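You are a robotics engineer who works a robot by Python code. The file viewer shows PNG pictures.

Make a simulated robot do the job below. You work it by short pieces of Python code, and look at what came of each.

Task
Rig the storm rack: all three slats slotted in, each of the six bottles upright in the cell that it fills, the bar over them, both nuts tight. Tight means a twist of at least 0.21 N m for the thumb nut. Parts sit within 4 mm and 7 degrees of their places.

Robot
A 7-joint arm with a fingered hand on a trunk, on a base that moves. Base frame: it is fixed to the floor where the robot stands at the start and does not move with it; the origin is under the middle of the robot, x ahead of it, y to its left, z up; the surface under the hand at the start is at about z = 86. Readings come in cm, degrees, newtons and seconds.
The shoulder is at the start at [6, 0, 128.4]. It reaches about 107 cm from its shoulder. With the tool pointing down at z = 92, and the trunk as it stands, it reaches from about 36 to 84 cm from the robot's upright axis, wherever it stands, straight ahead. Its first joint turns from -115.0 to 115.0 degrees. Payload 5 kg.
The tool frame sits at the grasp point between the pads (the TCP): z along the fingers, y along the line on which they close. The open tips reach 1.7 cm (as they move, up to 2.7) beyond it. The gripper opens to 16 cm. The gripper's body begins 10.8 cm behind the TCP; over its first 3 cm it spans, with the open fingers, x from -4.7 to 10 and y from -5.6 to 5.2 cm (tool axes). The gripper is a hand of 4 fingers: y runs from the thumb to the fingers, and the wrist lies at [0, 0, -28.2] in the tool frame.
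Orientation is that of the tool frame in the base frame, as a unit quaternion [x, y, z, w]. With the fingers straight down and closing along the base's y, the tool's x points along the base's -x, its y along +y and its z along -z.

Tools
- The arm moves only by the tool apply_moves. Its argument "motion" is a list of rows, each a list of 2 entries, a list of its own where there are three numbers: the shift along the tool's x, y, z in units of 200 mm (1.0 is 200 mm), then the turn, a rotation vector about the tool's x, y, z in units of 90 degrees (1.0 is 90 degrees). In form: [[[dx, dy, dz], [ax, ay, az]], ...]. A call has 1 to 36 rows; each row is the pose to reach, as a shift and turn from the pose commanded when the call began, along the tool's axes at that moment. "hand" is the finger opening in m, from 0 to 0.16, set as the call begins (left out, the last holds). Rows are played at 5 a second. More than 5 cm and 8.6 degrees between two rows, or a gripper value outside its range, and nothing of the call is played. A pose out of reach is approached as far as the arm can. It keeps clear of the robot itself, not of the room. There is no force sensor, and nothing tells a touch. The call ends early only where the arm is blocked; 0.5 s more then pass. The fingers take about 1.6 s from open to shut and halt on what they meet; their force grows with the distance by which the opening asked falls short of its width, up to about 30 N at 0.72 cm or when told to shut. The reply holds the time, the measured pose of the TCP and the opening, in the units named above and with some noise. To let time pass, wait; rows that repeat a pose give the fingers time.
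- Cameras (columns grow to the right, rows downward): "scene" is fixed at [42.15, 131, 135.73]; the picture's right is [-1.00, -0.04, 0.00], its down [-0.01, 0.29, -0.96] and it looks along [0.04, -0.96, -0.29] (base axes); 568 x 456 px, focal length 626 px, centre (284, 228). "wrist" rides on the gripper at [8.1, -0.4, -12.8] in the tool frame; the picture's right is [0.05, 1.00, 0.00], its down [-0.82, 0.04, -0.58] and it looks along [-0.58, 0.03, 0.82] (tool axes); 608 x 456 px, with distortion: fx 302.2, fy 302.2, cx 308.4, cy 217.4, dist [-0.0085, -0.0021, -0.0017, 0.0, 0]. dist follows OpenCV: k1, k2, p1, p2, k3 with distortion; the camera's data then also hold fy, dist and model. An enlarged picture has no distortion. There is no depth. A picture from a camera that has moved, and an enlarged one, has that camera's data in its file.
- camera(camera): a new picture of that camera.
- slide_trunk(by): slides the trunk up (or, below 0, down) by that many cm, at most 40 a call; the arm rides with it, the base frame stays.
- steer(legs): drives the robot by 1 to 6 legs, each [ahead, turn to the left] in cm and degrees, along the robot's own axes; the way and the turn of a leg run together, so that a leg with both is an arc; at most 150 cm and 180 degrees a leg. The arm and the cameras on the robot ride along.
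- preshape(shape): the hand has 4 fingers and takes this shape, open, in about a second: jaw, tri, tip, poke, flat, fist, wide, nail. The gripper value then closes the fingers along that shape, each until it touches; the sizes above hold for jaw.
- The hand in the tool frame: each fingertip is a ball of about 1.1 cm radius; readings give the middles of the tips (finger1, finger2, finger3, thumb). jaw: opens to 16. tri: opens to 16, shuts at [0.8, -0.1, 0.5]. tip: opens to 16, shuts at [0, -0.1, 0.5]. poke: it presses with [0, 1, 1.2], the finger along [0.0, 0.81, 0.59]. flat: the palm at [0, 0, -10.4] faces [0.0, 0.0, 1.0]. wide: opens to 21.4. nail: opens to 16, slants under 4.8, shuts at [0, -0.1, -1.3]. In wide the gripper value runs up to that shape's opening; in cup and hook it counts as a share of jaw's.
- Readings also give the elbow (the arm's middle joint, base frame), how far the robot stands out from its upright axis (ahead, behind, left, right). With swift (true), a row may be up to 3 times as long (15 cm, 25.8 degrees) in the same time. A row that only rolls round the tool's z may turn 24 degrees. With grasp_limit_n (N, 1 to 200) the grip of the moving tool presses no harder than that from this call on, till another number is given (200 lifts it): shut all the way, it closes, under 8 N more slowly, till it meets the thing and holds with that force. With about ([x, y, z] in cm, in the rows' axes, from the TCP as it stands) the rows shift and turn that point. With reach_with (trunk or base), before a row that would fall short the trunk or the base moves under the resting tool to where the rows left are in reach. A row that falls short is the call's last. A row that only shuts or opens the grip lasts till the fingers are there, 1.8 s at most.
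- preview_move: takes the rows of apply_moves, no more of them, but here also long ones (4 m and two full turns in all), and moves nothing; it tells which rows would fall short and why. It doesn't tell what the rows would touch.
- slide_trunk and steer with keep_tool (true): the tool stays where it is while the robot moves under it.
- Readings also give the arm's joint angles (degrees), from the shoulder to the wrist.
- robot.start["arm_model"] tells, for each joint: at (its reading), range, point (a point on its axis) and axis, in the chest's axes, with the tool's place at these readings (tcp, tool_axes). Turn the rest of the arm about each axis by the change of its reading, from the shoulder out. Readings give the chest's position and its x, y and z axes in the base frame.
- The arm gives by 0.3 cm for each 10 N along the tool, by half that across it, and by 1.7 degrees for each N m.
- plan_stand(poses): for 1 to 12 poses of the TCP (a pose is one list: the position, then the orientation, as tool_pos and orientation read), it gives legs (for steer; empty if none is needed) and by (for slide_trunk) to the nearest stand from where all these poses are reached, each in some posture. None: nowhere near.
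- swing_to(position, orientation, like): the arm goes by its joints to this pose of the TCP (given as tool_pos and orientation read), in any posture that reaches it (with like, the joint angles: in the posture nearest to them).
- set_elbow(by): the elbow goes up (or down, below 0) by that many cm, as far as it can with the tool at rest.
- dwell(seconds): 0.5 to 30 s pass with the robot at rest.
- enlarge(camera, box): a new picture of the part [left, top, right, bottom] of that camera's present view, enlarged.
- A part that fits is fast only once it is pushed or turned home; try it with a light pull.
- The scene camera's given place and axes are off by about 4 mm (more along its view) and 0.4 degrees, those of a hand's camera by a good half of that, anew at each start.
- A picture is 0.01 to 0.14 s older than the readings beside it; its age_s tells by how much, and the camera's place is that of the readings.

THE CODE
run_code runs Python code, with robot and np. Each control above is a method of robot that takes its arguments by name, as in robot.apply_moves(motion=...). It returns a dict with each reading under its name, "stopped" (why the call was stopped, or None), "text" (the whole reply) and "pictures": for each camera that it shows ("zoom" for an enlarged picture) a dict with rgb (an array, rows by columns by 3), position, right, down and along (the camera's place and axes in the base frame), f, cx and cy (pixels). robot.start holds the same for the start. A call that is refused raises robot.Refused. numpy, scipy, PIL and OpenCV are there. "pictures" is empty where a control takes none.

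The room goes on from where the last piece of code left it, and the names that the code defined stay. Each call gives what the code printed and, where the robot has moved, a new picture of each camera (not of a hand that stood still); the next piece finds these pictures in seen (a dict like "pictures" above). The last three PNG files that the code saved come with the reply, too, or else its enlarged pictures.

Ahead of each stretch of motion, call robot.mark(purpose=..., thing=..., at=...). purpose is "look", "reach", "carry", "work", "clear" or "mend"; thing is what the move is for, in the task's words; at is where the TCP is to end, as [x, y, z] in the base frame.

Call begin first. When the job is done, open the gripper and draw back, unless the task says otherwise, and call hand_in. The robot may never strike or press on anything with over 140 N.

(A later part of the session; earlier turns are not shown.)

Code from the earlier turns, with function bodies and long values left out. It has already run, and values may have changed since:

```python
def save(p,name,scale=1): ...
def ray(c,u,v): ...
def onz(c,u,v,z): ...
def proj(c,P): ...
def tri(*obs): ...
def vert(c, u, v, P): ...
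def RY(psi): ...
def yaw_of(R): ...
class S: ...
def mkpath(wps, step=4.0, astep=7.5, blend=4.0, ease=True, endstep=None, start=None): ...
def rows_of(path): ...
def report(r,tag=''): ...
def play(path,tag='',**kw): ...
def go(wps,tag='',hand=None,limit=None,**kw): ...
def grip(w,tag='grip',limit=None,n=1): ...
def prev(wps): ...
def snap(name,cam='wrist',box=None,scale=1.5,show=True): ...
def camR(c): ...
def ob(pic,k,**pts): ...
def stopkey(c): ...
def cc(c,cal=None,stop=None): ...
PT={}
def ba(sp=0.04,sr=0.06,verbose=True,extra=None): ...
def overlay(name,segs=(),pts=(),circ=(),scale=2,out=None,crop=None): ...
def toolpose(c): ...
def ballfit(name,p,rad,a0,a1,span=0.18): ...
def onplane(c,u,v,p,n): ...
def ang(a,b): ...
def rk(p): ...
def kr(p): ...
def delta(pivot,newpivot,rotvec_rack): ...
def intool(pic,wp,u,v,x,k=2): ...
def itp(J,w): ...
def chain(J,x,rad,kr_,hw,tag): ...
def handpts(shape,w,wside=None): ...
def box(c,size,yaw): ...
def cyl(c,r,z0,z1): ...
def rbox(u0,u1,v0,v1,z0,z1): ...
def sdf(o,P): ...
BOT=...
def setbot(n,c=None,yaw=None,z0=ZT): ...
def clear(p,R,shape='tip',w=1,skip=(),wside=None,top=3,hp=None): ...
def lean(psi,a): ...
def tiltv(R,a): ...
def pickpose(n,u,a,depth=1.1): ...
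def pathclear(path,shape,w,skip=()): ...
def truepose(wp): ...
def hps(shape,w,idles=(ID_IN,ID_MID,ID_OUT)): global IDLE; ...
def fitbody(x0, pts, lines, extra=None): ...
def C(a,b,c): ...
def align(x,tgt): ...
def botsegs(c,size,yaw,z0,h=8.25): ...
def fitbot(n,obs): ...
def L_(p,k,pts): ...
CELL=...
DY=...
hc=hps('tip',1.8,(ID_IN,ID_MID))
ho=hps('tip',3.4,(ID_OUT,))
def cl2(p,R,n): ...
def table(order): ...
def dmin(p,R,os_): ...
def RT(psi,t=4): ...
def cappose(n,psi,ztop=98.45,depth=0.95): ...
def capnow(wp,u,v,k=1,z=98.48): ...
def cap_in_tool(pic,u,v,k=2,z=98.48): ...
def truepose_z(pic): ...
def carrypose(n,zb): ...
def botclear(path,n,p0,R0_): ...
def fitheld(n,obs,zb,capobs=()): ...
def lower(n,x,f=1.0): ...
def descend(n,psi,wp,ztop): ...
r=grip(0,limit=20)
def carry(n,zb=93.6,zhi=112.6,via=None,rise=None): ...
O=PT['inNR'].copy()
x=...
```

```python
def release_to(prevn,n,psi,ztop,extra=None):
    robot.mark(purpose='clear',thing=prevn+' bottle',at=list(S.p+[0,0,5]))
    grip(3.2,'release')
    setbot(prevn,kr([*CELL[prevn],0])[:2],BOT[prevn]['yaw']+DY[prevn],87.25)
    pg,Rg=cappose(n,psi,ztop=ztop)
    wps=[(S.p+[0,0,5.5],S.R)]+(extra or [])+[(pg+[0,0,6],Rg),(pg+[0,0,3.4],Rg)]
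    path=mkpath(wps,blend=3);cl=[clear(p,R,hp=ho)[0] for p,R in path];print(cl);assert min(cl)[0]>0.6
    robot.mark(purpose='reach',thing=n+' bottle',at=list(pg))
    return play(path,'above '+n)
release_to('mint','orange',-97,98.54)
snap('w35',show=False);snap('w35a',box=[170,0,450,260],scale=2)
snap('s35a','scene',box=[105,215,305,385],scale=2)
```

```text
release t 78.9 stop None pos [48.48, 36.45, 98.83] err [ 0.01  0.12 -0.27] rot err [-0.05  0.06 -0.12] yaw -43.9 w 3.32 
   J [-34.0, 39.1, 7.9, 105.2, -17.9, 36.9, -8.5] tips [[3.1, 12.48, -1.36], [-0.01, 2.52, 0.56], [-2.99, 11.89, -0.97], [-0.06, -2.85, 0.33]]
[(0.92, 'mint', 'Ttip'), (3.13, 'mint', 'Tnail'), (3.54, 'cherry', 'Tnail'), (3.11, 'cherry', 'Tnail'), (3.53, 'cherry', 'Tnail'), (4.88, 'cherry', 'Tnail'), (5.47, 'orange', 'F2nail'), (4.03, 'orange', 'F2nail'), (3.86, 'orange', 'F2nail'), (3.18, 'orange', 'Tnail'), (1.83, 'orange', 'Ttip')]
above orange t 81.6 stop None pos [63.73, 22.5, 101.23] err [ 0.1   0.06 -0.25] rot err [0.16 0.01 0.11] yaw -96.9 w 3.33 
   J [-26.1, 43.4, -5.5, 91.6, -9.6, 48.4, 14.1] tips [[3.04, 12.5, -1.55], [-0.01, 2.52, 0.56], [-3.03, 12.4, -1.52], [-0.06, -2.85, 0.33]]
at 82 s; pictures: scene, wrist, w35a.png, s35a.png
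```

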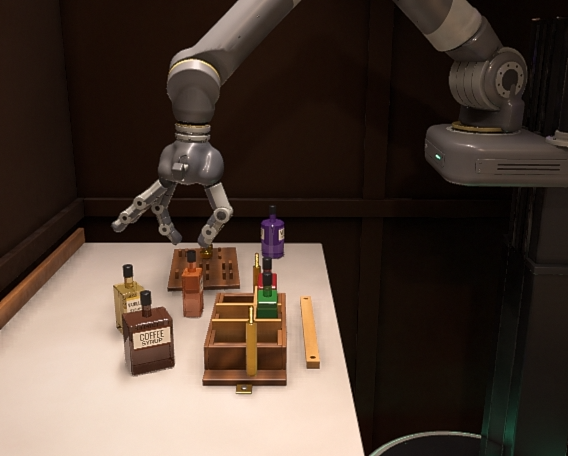

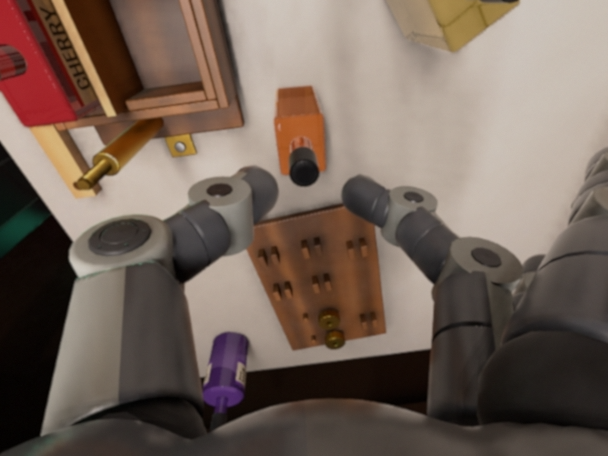

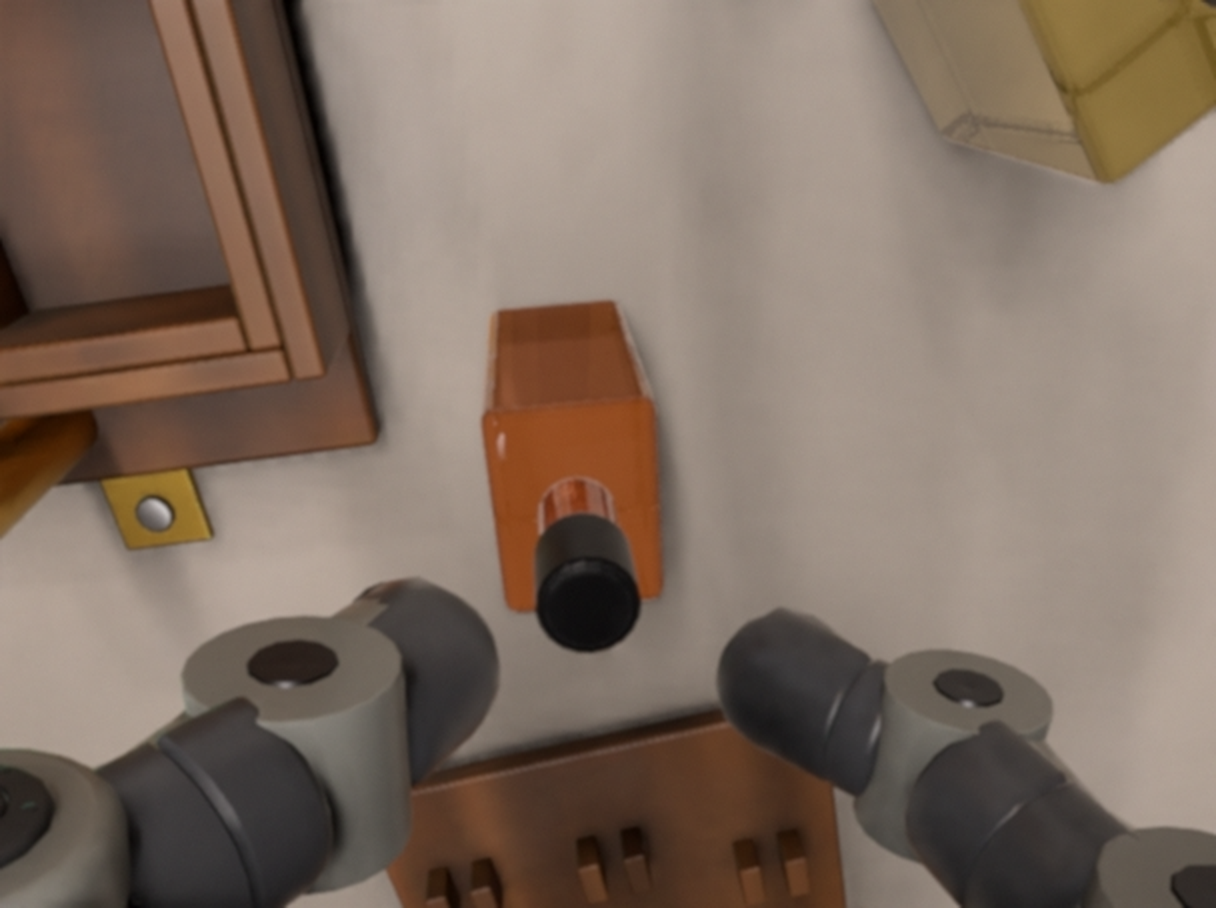

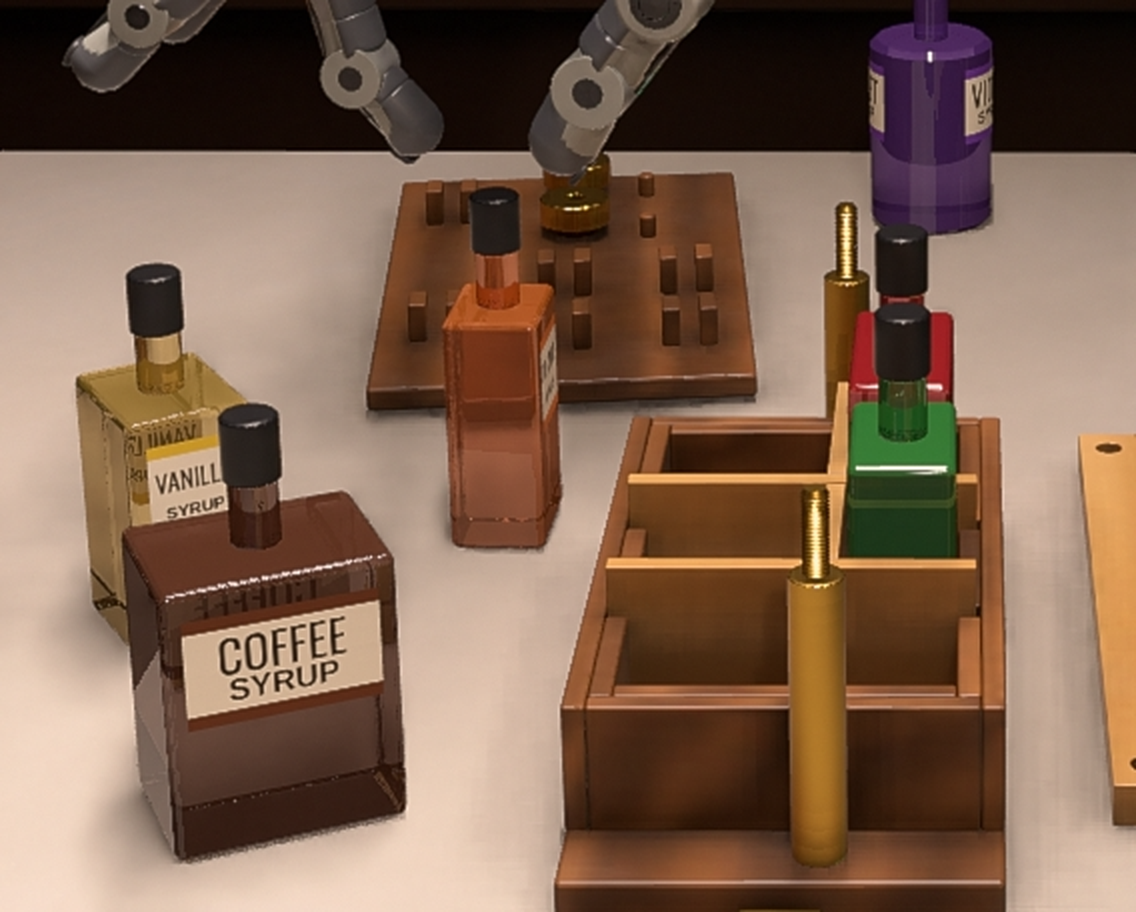

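```python
ob('w35a',2,orcap=(588,605),farL=(323,375))
ba(sp=0.07,sr=0.08,verbose=False);O=PT['inNR'].copy();O[2]=0
x=fitbot('orange',L_('w35a',2,[(484,414),(653,398),(508,611),(662,597),(492,312),(614,301)])+L_('g',1.5,[(533,175),(622,176),(632,138),(540,376),(626,376)]))
print(PT['orcap'])
BOT['orange'].update(c=(x[:2]+PT['orcap'][:2])/2,yaw=x[2],size=(x[3]+.1,x[4]+.1));DY['orange']=2.5-x[2]
PIN=np.array([0.03,-0.15,0.48])
descend('orange',-97,'w35',PT['orcap'][2])
snap('w36',show=False);snap('w36a',box=[210,90,410,260],scale=1)
```

```text
cost 62.79366984261057 n 195 
wrist [-0.16  0.14  0.29 -0.04 -0.02 -0.19] [0.05 0.09 0.13 0.08 0.08 0.07] 
scene [-0.09 -0.33 -0.25  0.07  0.23 -0.04] [0.14 0.19 0.22 0.08 0.07 0.09]
big []
orange [63.48 22.39  0.38  3.15  4.   94.43] rms 1.4 [np.int64(7), np.int64(6), np.int64(4), np.int64(5), np.int64(3), np.int64(2), np.int64(6), np.int64(7), np.int64(4), np.int64(2), np.int64(3)]
[63.47 22.48 98.56]
at orange t 82.7 stop None pos [63.65, 22.45, 98.08] err [ 0.12  0.09 -0.21] rot err [ 0.15 -0.15  0.11] yaw -96.9 w 3.33 
   J [-25.8, 46.3, -5.2, 91.7, -8.4, 44.8, 15.1] tips [[3.04, 12.5, -1.55], [-0.01, 2.52, 0.56], [-3.01, 12.47, -1.47], [-0.06, -2.85, 0.33]]
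target [63.59 22.39 98.09]
at 83 s; pictures: scene, wrist, w36a.png
```

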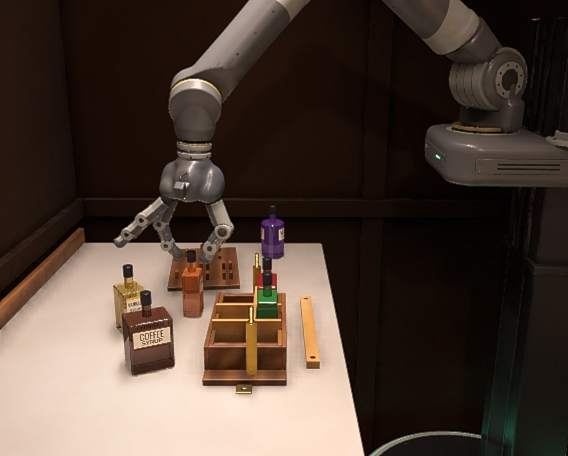

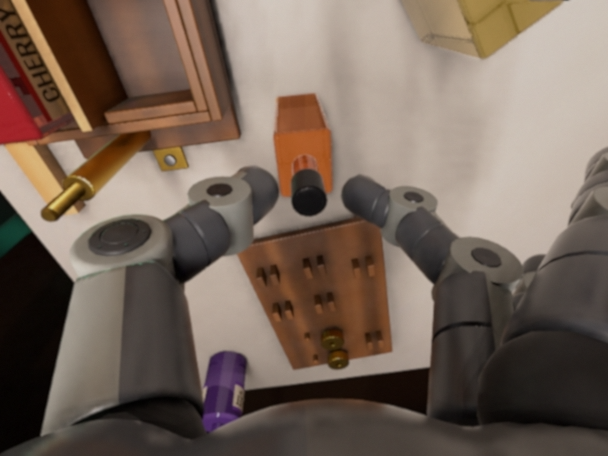

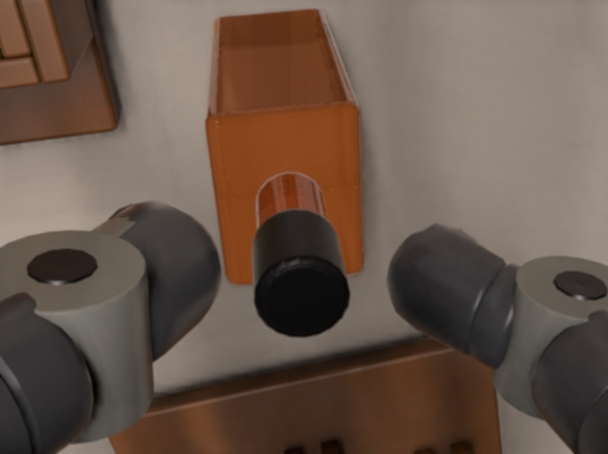

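```python
r=grip(0,limit=20)
snap('w37',show=False)
assert 1.2<r['width']<1.7
pc,Rc=carrypose('orange',93.6)
carry('orange',zhi=109.3,rise=108.5,via=[(kr([7.0,-3.2,109.3]),Rc)])
snap('w38',show=False);snap('w38a',box=[170,0,450,260],scale=2)
snap('s38a','scene',box=[205,240,315,350],scale=2)
```

```text
grip t 84.4 stop None pos [63.64, 22.45, 98.03] err [ 0.11  0.09 -0.26] rot err [0.16 0.01 0.11] yaw -96.9 w 1.26 
   J [-25.8, 46.3, -5.2, 91.7, -8.4, 44.7, 15.1] tips [[3.06, 11.24, -0.53], [0.0, 1.59, 0.63], [-2.95, 11.33, -0.49], [0.01, -1.94, 0.39]]
[(3.29, 'walls'), (3.29, 'walls'), (4.46, 'walls'), (5.56, 'walls'), (5.38, 'walls'), (3.95, 'x1'), (4.03, 'x1'), (4.21, 'x1'), (3.31, 'mint'), (1.66, 'mint'), (1.62, 'mint'), (0.99, 'mint'), (0.88, 'long')]
(4.72, 'vanilla', 'F1tip')
over cell t 87.4 stop None pos [48.44, 41.76, 105.58] err [ 0.1   0.03 -0.21] rot err [ 0.17 -0.06 -0.14] yaw -95.0 w 1.26 
   J [-49.4, 36.9, -4.7, 95.6, -14.0, 52.3, 37.1] tips [[3.08, 9.4, 0.37], [0.0, 1.59, 0.63], [-3.0, 9.67, 0.43], [0.01, -1.94, 0.39]]
at 87 s; pictures: scene, wrist, w38a.png, s38a.png
```

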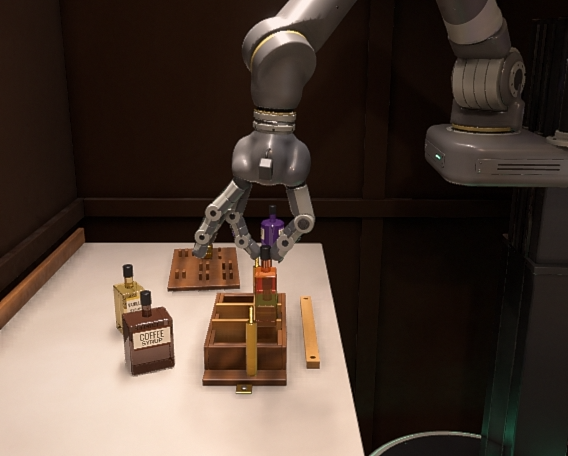

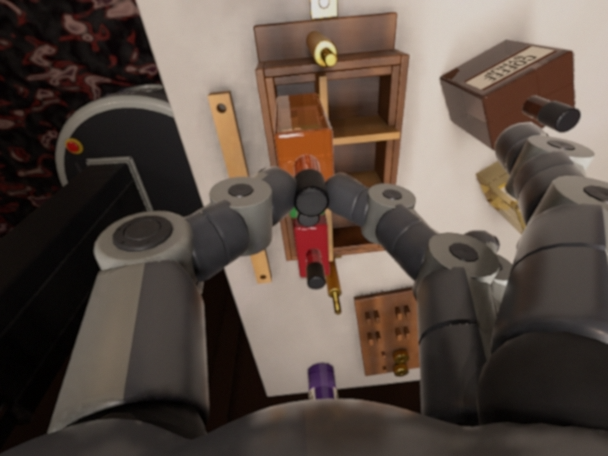

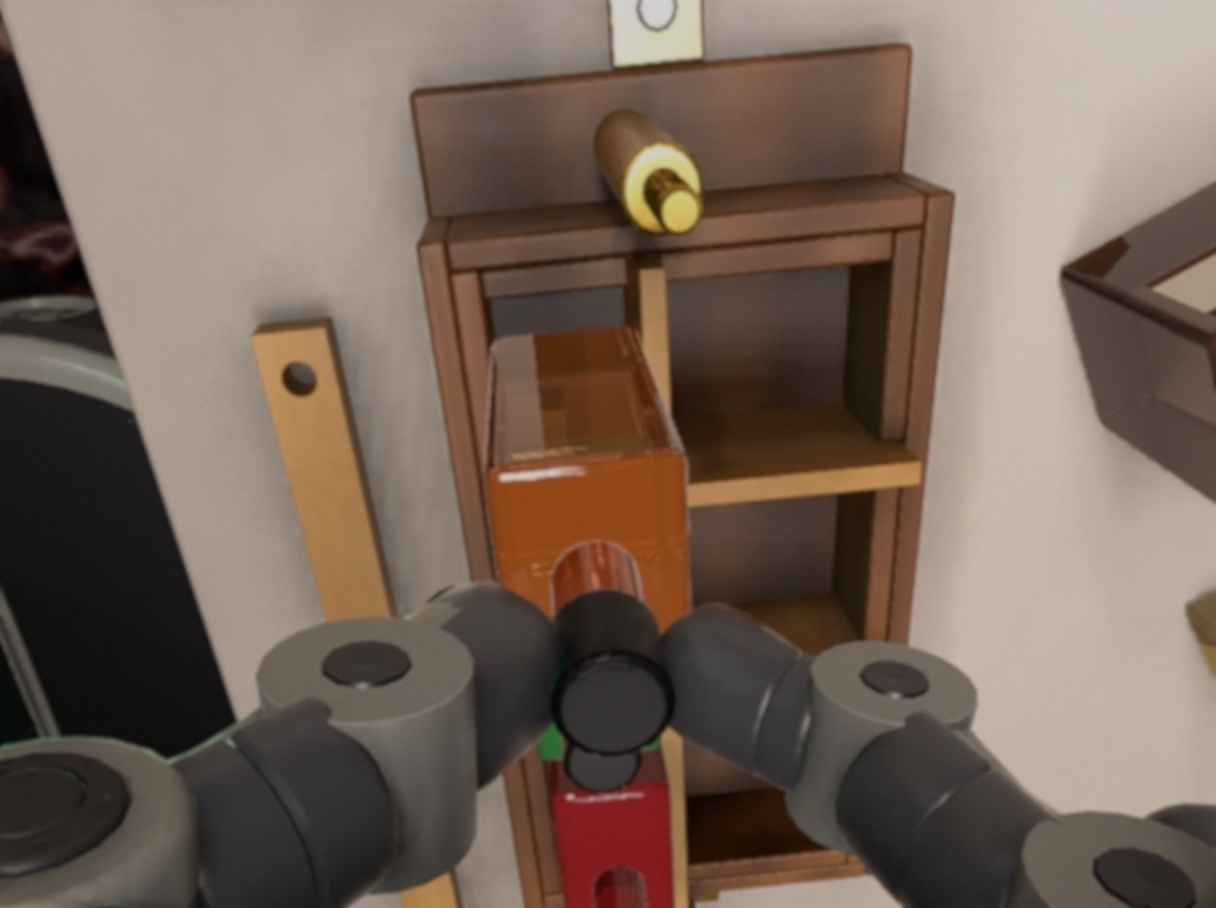

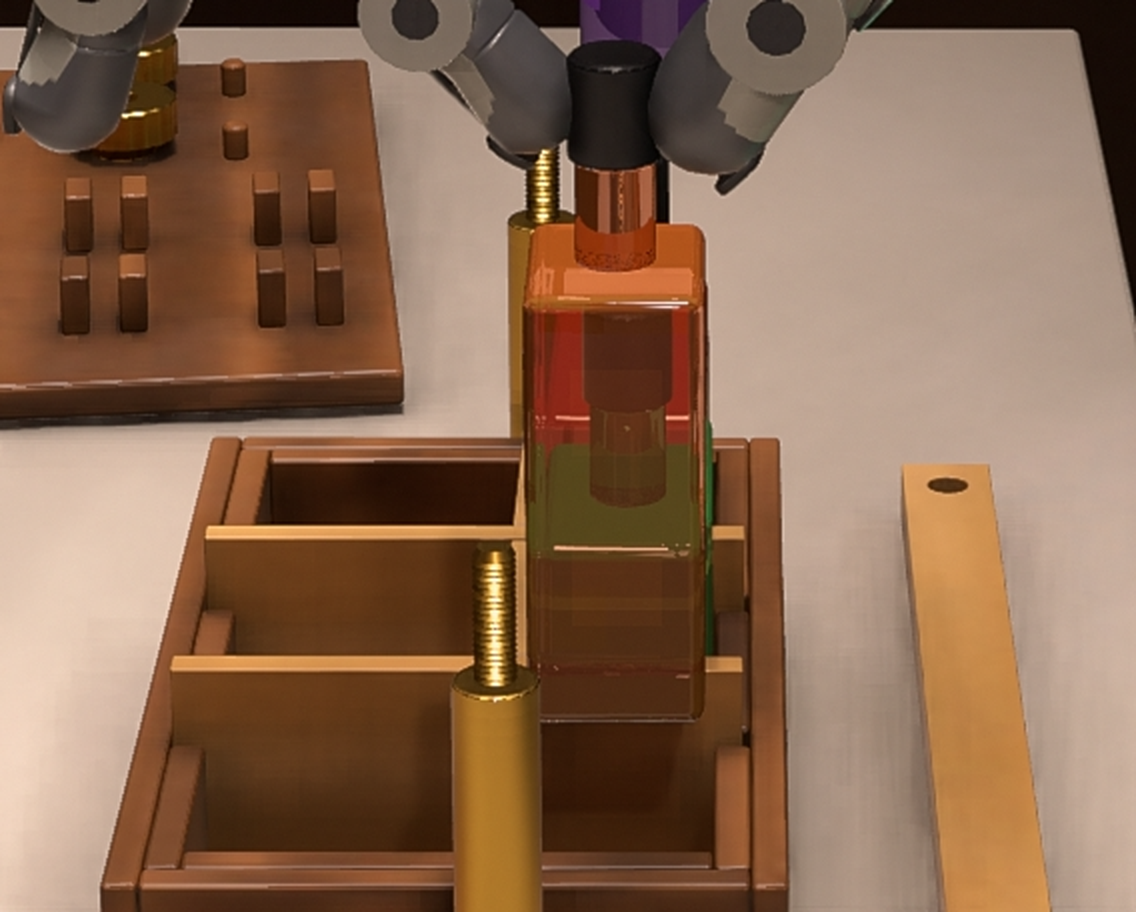

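```python
ob('w38a',2,postN=(680,212),nearL=(953,193),nearR=(417,243),holeN=(299,379),inNL=(891,261),inNR=(486,298))
ba(sp=0.07,sr=0.08,verbose=False);O=PT['inNR'].copy();O[2]=0
x=fitheld('orange',L_('w38a',2,[(493,338),(631,326),(487,473),(684,451)])+L_('s38a',2,[(526,305),(703,303),(702,719),(535,227),(703,227)]),93.6,L_('w38a',2,[(613,703)])+L_('s38a',2,[(613,57)]))
assert np.abs(x[:2]-CELL['orange']).max()<0.4 and np.abs(x[3:]).max()<2
ZF=87.3
ok=lower('orange',x)
snap('w39',show=False)
snap('s39a','scene',box=[205,250,315,360],scale=2)
```

```text
cost 65.60443670778466 n 201 
wrist [-0.17  0.14  0.29 -0.03  0.01 -0.19] [0.05 0.08 0.12 0.08 0.08 0.07] 
scene [-0.06 -0.35 -0.24  0.06  0.22 -0.04] [0.14 0.19 0.21 0.08 0.06 0.09]
big []
res [-0.6  0.9  0.9  0.2 -1.2 -1.3 -0.8  0.  -0.3  0.1 -1.5  0.7  0.5  1.5 -0.3  0.2 -0.5 -0.2  0.   1.1 -0.1 -1.8]
orange offset [ 0.04 -0.09] zb 93.78 rot [-0.11  0.28 -0.15]
rim t 88.7 stop None pos [48.18, 41.63, 102.55] err [-0.08 -0.17 -0.29] rot err [ 0.1   0.1  -0.29] yaw -95.0 w 1.26 
   J [-49.5, 39.7, -4.5, 96.1, -12.8, 48.4, 38.5] tips [[3.08, 9.4, 0.37], [0.0, 1.59, 0.63], [-3.0, 9.67, 0.43], [0.01, -1.94, 0.39]]
down t 90.2 stop None pos [48.31, 41.78, 99.18] err [ 0.05 -0.02 -0.05] rot err [ 0.26  0.1  -0.28] yaw -95.0 w 1.26 
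   J [-49.2, 43.1, -4.2, 96.0, -11.6, 44.5, 39.7] tips [[3.08, 9.4, 0.37], [0.0, 1.59, 0.63], [-3.0, 9.67, 0.43], [0.01, -1.94, 0.39]]
at 90 s; pictures: scene, wrist, s39a.png
```

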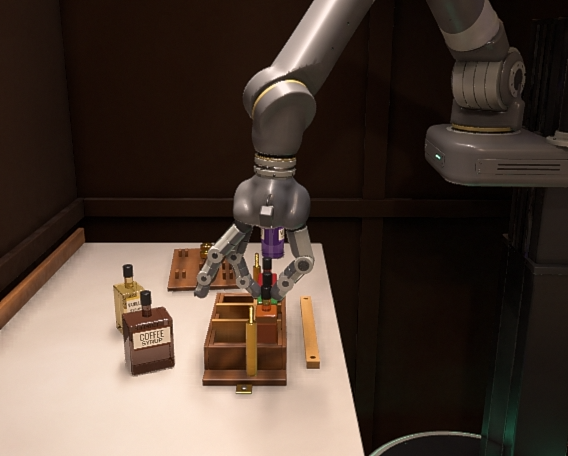

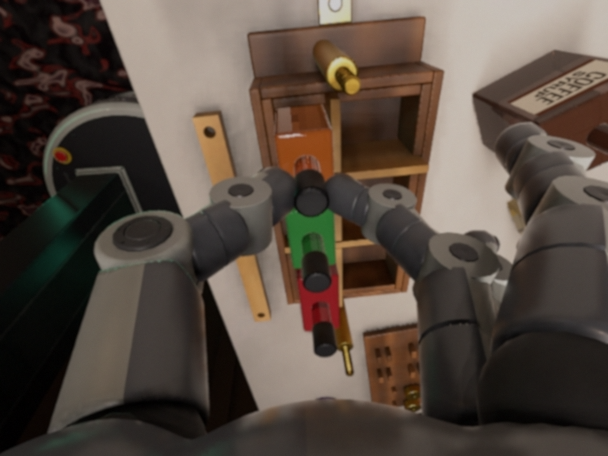

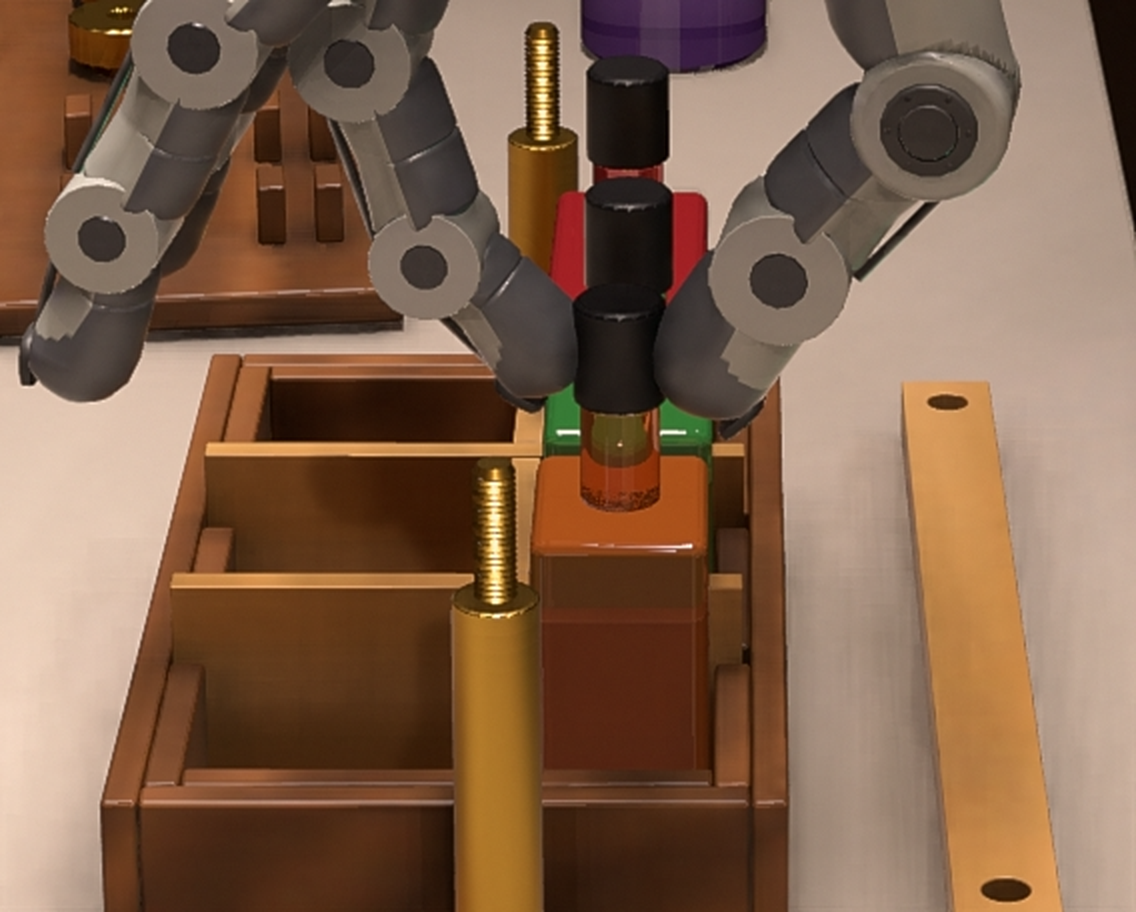

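```python
release_to('orange','coffee',-97,98.6)
snap('w40',show=False);snap('w40a',box=[170,0,450,260],scale=2)
snap('s40a','scene',box=[105,215,305,385],scale=2)
```

```text
release t 91.7 stop None pos [48.34, 41.75, 98.98] err [ 0.08 -0.05 -0.25] rot err [ 0.26  0.1  -0.28] yaw -95.0 w 3.22 
   J [-49.2, 43.2, -4.2, 95.9, -11.6, 44.4, 39.8] tips [[3.06, 12.41, -1.4], [0.02, 2.61, 0.56], [-2.99, 11.53, -0.7], [0.06, -2.86, 0.4]]
[(1.15, 'orange', 'Ttip'), (2.85, 'orange', 'Tnail'), (3.12, 'orange', 'Tnail'), (5.64, 'orange', 'Ttip'), (4.45, 'coffee', 'F2nail'), (3.84, 'coffee', 'F2nail'), (3.32, 'coffee', 'Tnail'), (1.9, 'coffee', 'Ttip')]
above coffee t 93.7 stop None pos [67.03, 42.15, 101.15] err [-0.07 -0.06 -0.39] rot err [-0.15  0.19  0.1 ] yaw -96.9 w 3.21 
   J [-38.0, 61.9, -5.1, 55.2, -17.5, 70.8, 22.0] tips [[2.94, 12.52, -1.57], [0.02, 2.61, 0.56], [-3.01, 12.55, -1.44], [0.06, -2.86, 0.4]]
at 94 s; pictures: scene, wrist, w40a.png, s40a.png
```

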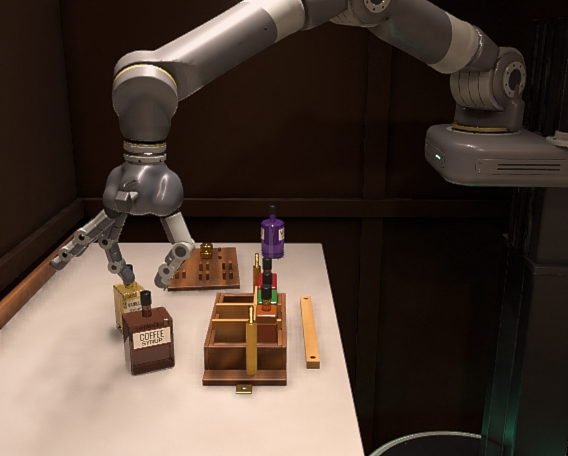

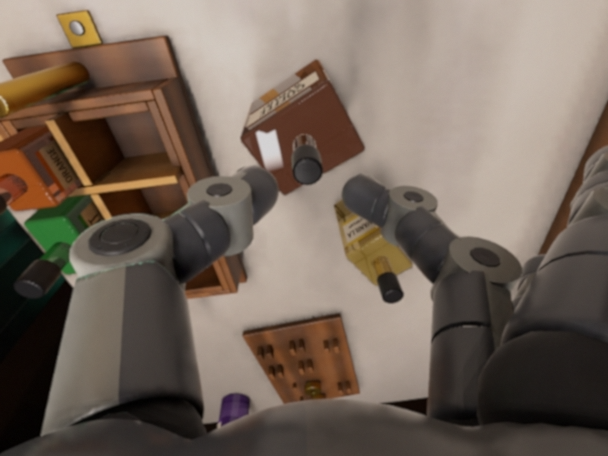

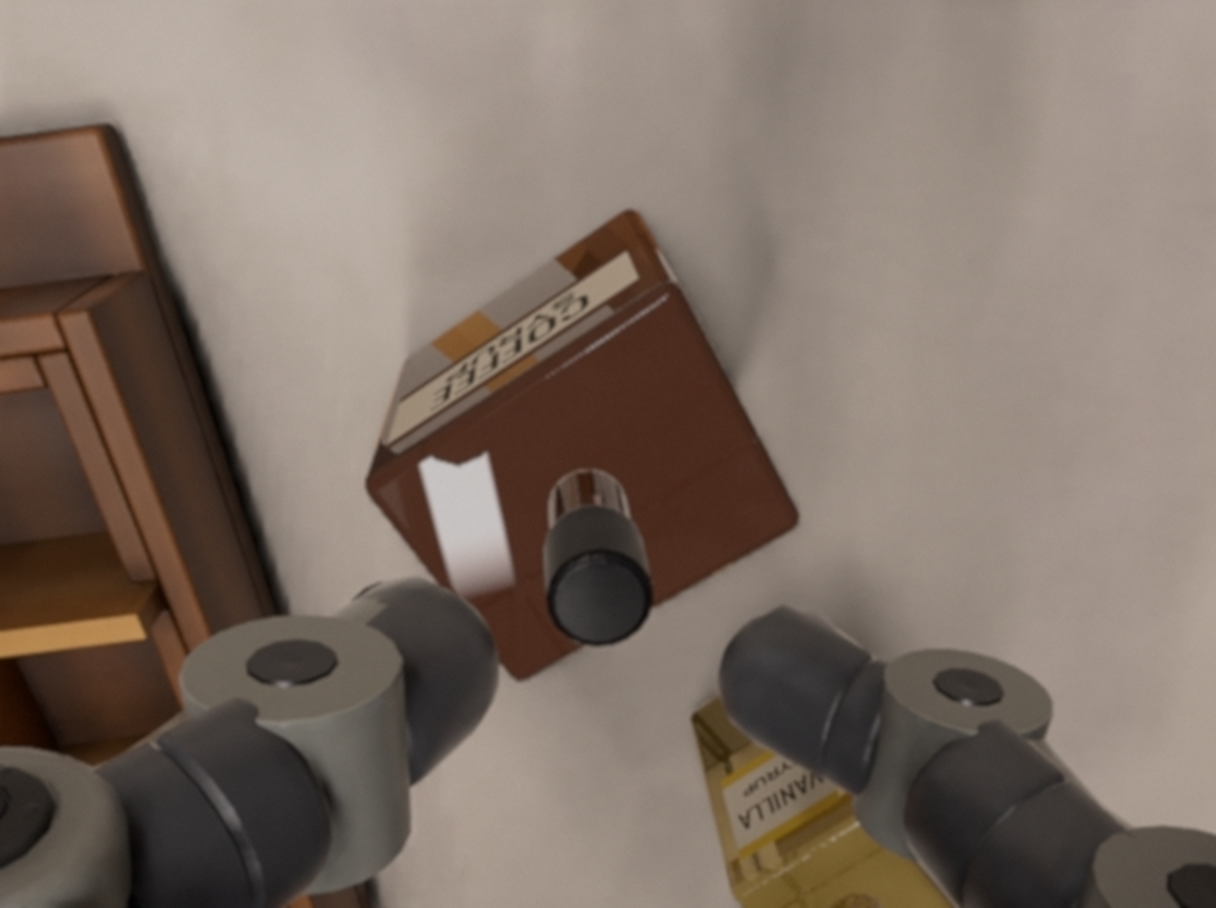

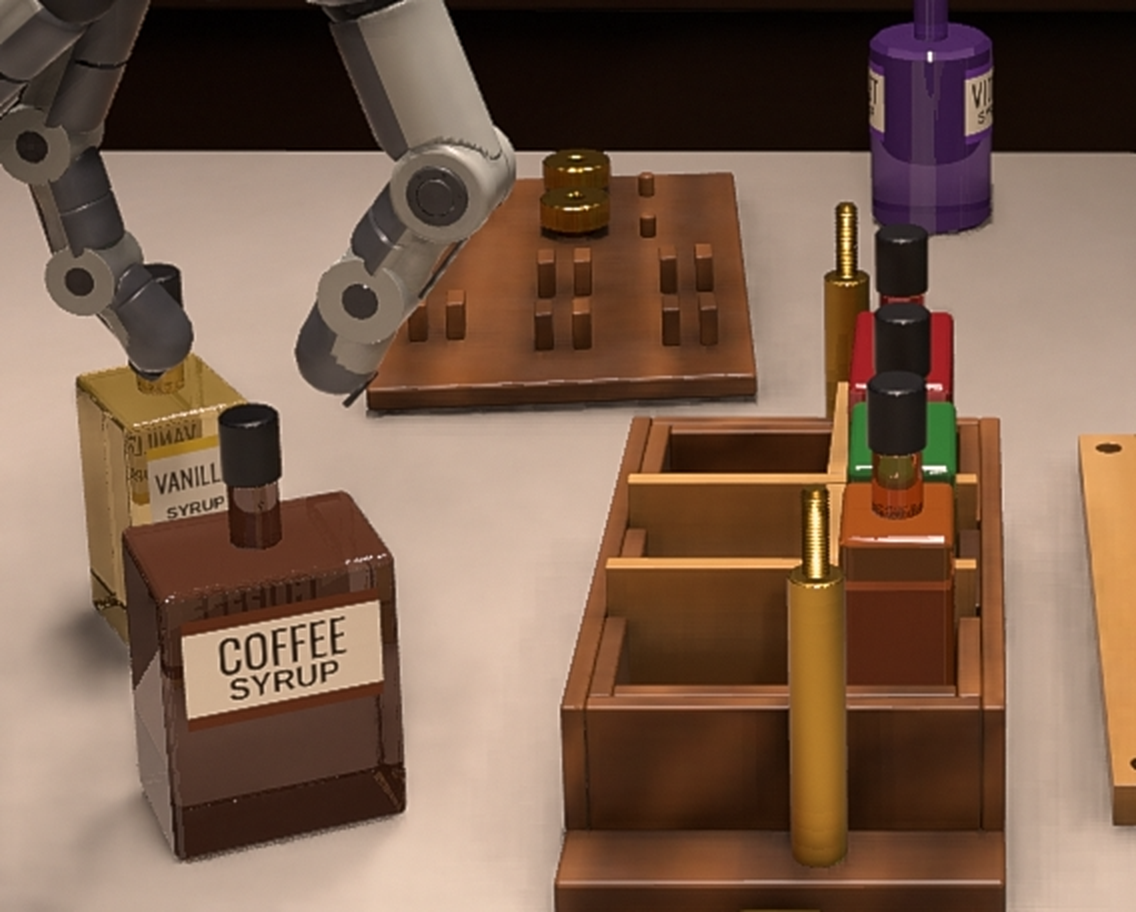

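```python
ob('w40a',2,cocap=(599,597),nearL=(87,311));ob('s40a',2,cocap=(248,414))
ba(sp=0.07,sr=0.08,verbose=False);O=PT['inNR'].copy();O[2]=0
x=fitbot('coffee',L_('w40a',2,[(366,484),(679,284),(800,521),(520,681),(633,208),(407,359)])+L_('g',1.5,[(278,424),(489,386),(449,324),(239,362),(290,661),(498,620)]))
print(PT['cocap'])
BOT['coffee'].update(c=(x[:2]+PT['cocap'][:2])/2,yaw=x[2],size=(x[3]+.1,x[4]+.1));DY['coffee']=92.5-x[2]
descend('coffee',-97,'w40',PT['cocap'][2])
snap('w41',show=False);snap('w41a',box=[210,90,410,260],scale=1)
```

```text
cost 67.98096060025622 n 204 
wrist [-0.16  0.15  0.28 -0.03 -0.   -0.19] [0.05 0.08 0.12 0.08 0.07 0.07] 
scene [-0.09 -0.32 -0.33  0.08  0.22 -0.07] [0.13 0.19 0.2  0.08 0.06 0.09]
big []
coffee [67.05 42.25 27.14  6.7   5.12 94.49] rms 1.6 [np.int64(7), np.int64(6), np.int64(5), np.int64(4), np.int64(2), np.int64(3), np.int64(6), np.int64(7), np.int64(4), np.int64(5), np.int64(2), np.int64(3)]
[66.99 42.32 98.61]
at coffee t 94.8 stop None pos [67.32, 42.3, 98.05] err [ 0.11  0.02 -0.3 ] rot err [-0.01 -0.14  0.18] yaw -96.8 w 3.21 
   J [-37.9, 64.6, -4.9, 54.5, -16.7, 68.1, 23.0] tips [[2.94, 12.52, -1.57], [0.02, 2.61, 0.56], [-3.01, 12.55, -1.44], [0.06, -2.86, 0.4]]
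target [67.13 42.24 98.15]
at 95 s; pictures: scene, wrist, w41a.png
```

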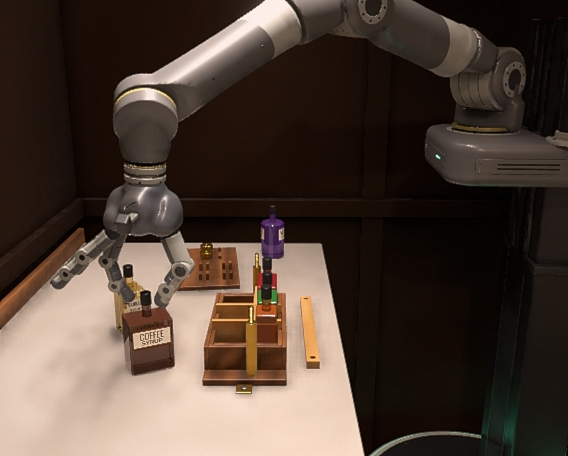

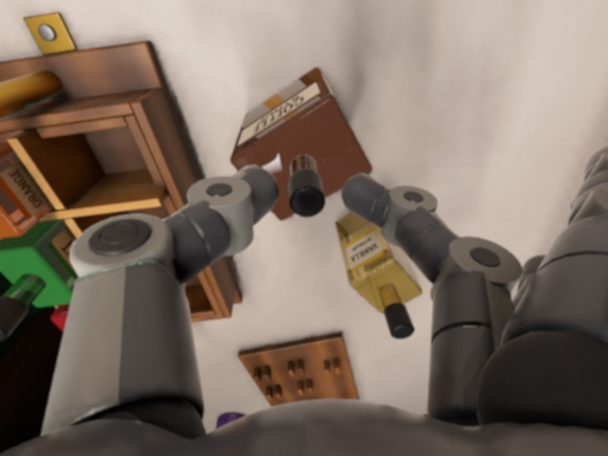

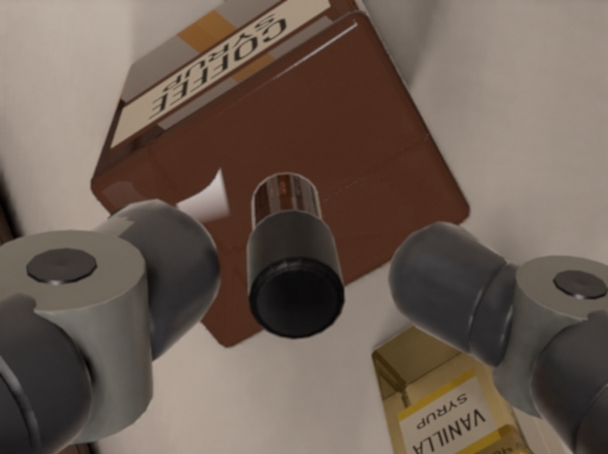

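```python
r=grip(0,limit=24)
snap('w42',show=False)
assert 1.1<r['width']<1.7
pc,Rc=carrypose('coffee',93.6)
carry('coffee',zhi=108.5,rise=107.5,via=[(kr([11.0,-12.5,108.5]),Rc)])
snap('w43',show=False);snap('w43a',box=[170,0,450,260],scale=2)
snap('s43a','scene',box=[195,225,305,335],scale=2)
```

```text
grip t 97.2 stop None pos [67.32, 42.25, 98.0] err [ 0.11 -0.03 -0.35] rot err [-0.01 -0.14  0.18] yaw -96.8 w 1.41 
   J [-37.8, 64.5, -4.9, 54.8, -16.6, 67.9, 23.0] tips [[3.0, 9.94, 0.27], [0.03, 1.43, 0.6], [-2.97, 9.62, 0.35], [0.02, -1.99, 0.17]]
[(5.06, 'walls'), (5.06, 'walls'), (5.77, 'walls'), (5.49, 'x2'), (4.51, 'x2'), (4.11, 'x2'), (4.27, 'x1'), (3.31, 'x1'), (3.16, 'x1'), (3.27, 'x1'), (3.38, 'x1'), (3.48, 'x1'), (2.6, 'cherry'), (1.11, 'cherry'), (0.89, 'x1')]
(5.38, 'cherry', 'Tnail')
over cell t 101.3 stop None pos [54.27, 29.42, 105.66] err [ 0.03 -0.06 -0.19] rot err [-0.08 -0.03 -0.19] yaw -31.8 w 1.4 
   J [-21.0, 33.5, 11.9, 102.5, -19.7, 48.1, -34.7] tips [[3.02, 9.85, 0.4], [0.03, 1.43, 0.6], [-3.0, 9.36, 0.3], [0.02, -1.99, 0.17]]
at 101 s; pictures: scene, wrist, w43a.png, s43a.png
```

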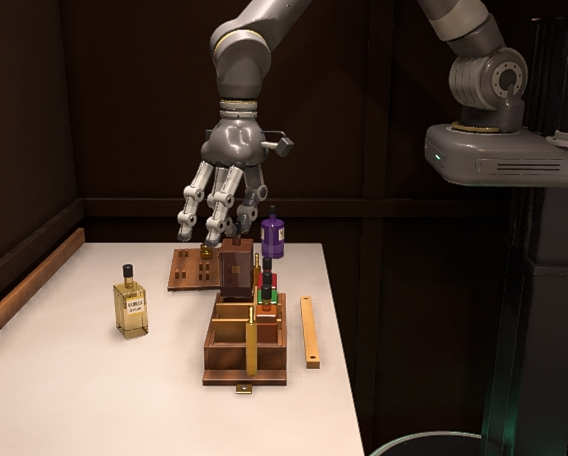

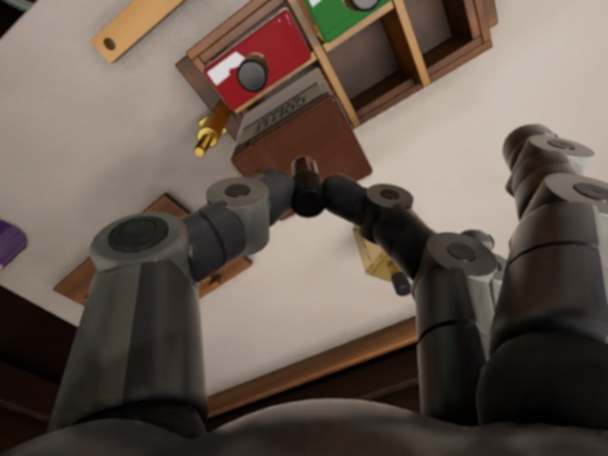

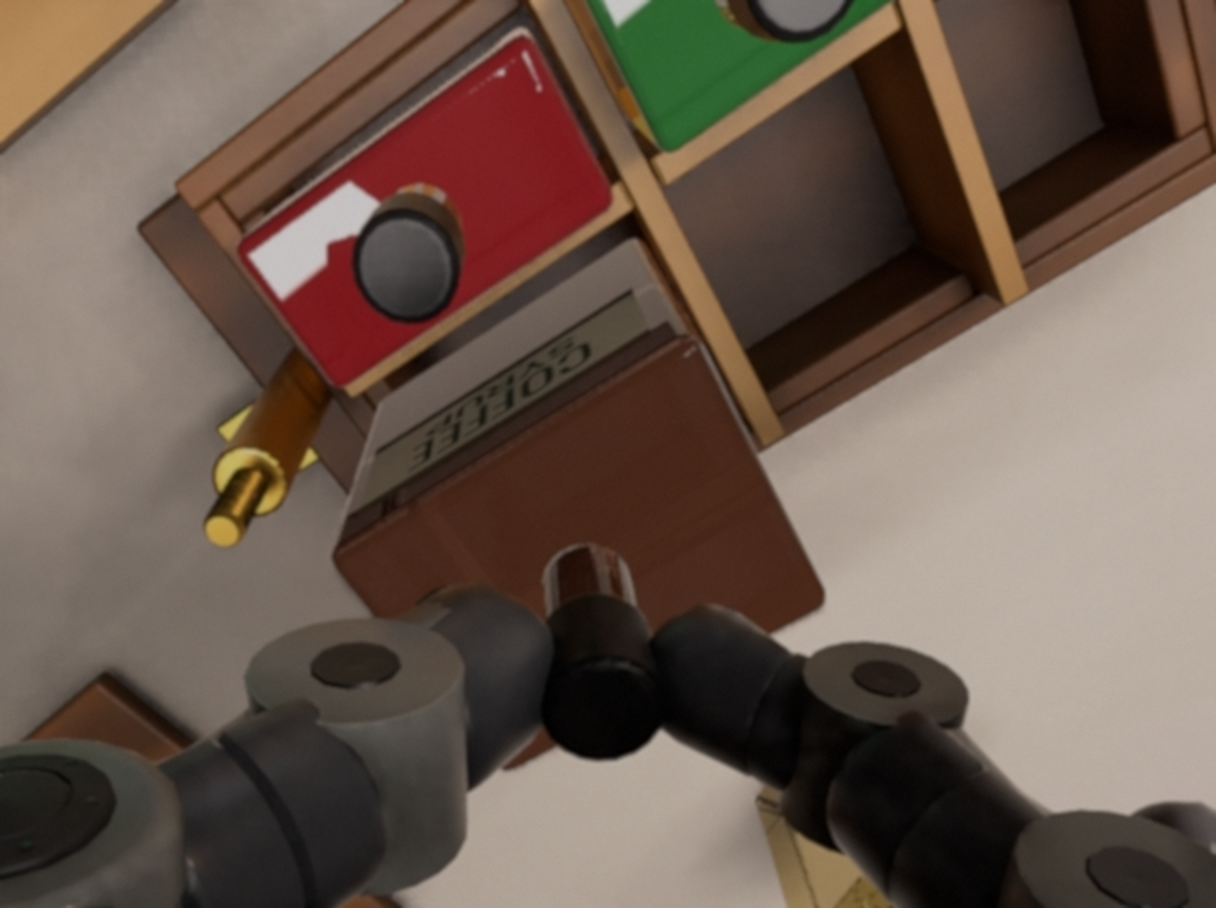

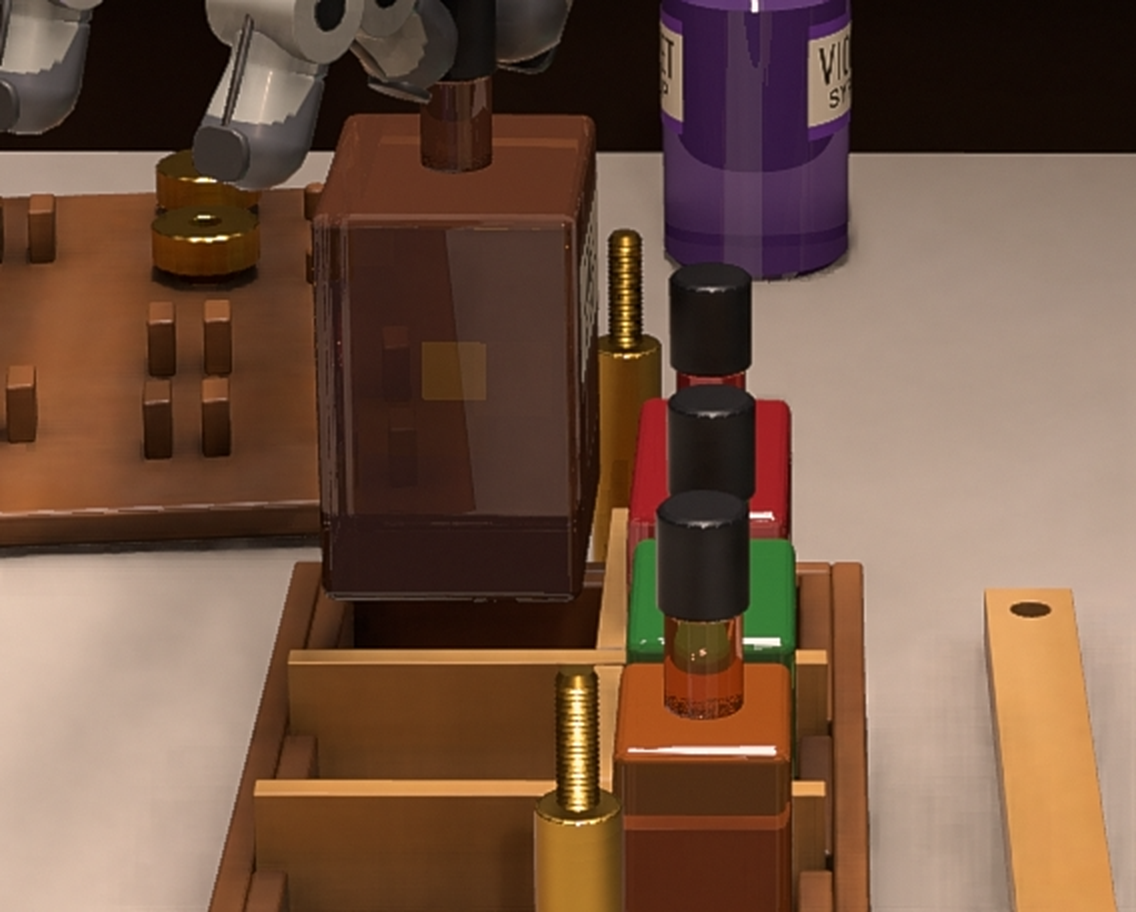

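```python
ob('w43a',2,postF=(222,531),farR=(176,186),st3=(107,680),chR=(406,267));ob('s43a',2,chR=(710,277))
ba(sp=0.07,sr=0.08,verbose=False);O=PT['inNR'].copy();O[2]=0;print('cherry cap',rk(PT['chR']))
x=fitheld('coffee',L_('w43a',2,[(637,237),(379,404),(333,556),(698,335),(825,600)])+L_('s43a',2,[(316,217),(580,218),(326,597),(579,598),(349,116),(593,117)]),93.6,L_('w43a',2,[(601,709)]))
assert np.abs(x[:2]-CELL['coffee']).max()<0.4 and np.abs(x[3:]).max()<2
ok=lower('coffee',x)
snap('w44',show=False)
snap('s44a','scene',box=[195,250,305,360],scale=2)
```

```text
cost 80.22374587884153 n 209 
wrist [-0.14  0.15  0.29  0.02 -0.05 -0.21] [0.05 0.08 0.12 0.08 0.07 0.07] 
scene [-0.1  -0.35 -0.39  0.05  0.23 -0.1 ] [0.13 0.19 0.2  0.08 0.06 0.09]
big [('w43a', 'st3', array([-5.2,  1.4])), ('w8c', 'vcap', array([-0. ,  2.6]))]
cherry cap [  1.84 -15.12  99.66]
res [ 0.9  0.2  1.6 -0.1 -1.1  0.3 -2.6 -0.2  1.1 -0.3  1.3  0.5 -3.7  0.8  1.8 -0.2 -0.6  0.3  2.2 -0.7 -0.2 -0.4  1.2  0.5]
coffee offset [ 0.01 -0.09] zb 93.87 rot [-0.31  0.   -1.05]
rim t 102.5 stop None pos [54.23, 29.54, 102.78] err [ 0.01  0.   -0.12] rot err [-0.39 -0.04 -0.3 ] yaw -30.9 w 1.4 
   J [-21.3, 36.4, 11.7, 102.8, -19.7, 44.4, -33.9] tips [[3.02, 9.85, 0.4], [0.03, 1.43, 0.6], [-3.0, 9.36, 0.3], [0.02, -1.99, 0.17]]
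down t 103.8 stop None pos [54.15, 29.51, 99.2] err [-0.07 -0.03 -0.  ] rot err [-0.39 -0.04 -0.3 ] yaw -30.9 w 1.41 
   J [-22.0, 40.2, 11.0, 102.8, -19.5, 40.0, -31.9] tips [[3.02, 9.85, 0.4], [0.03, 1.43, 0.6], [-3.0, 9.36, 0.3], [0.02, -1.99, 0.17]]
at 104 s; pictures: scene, wrist, s44a.png
```

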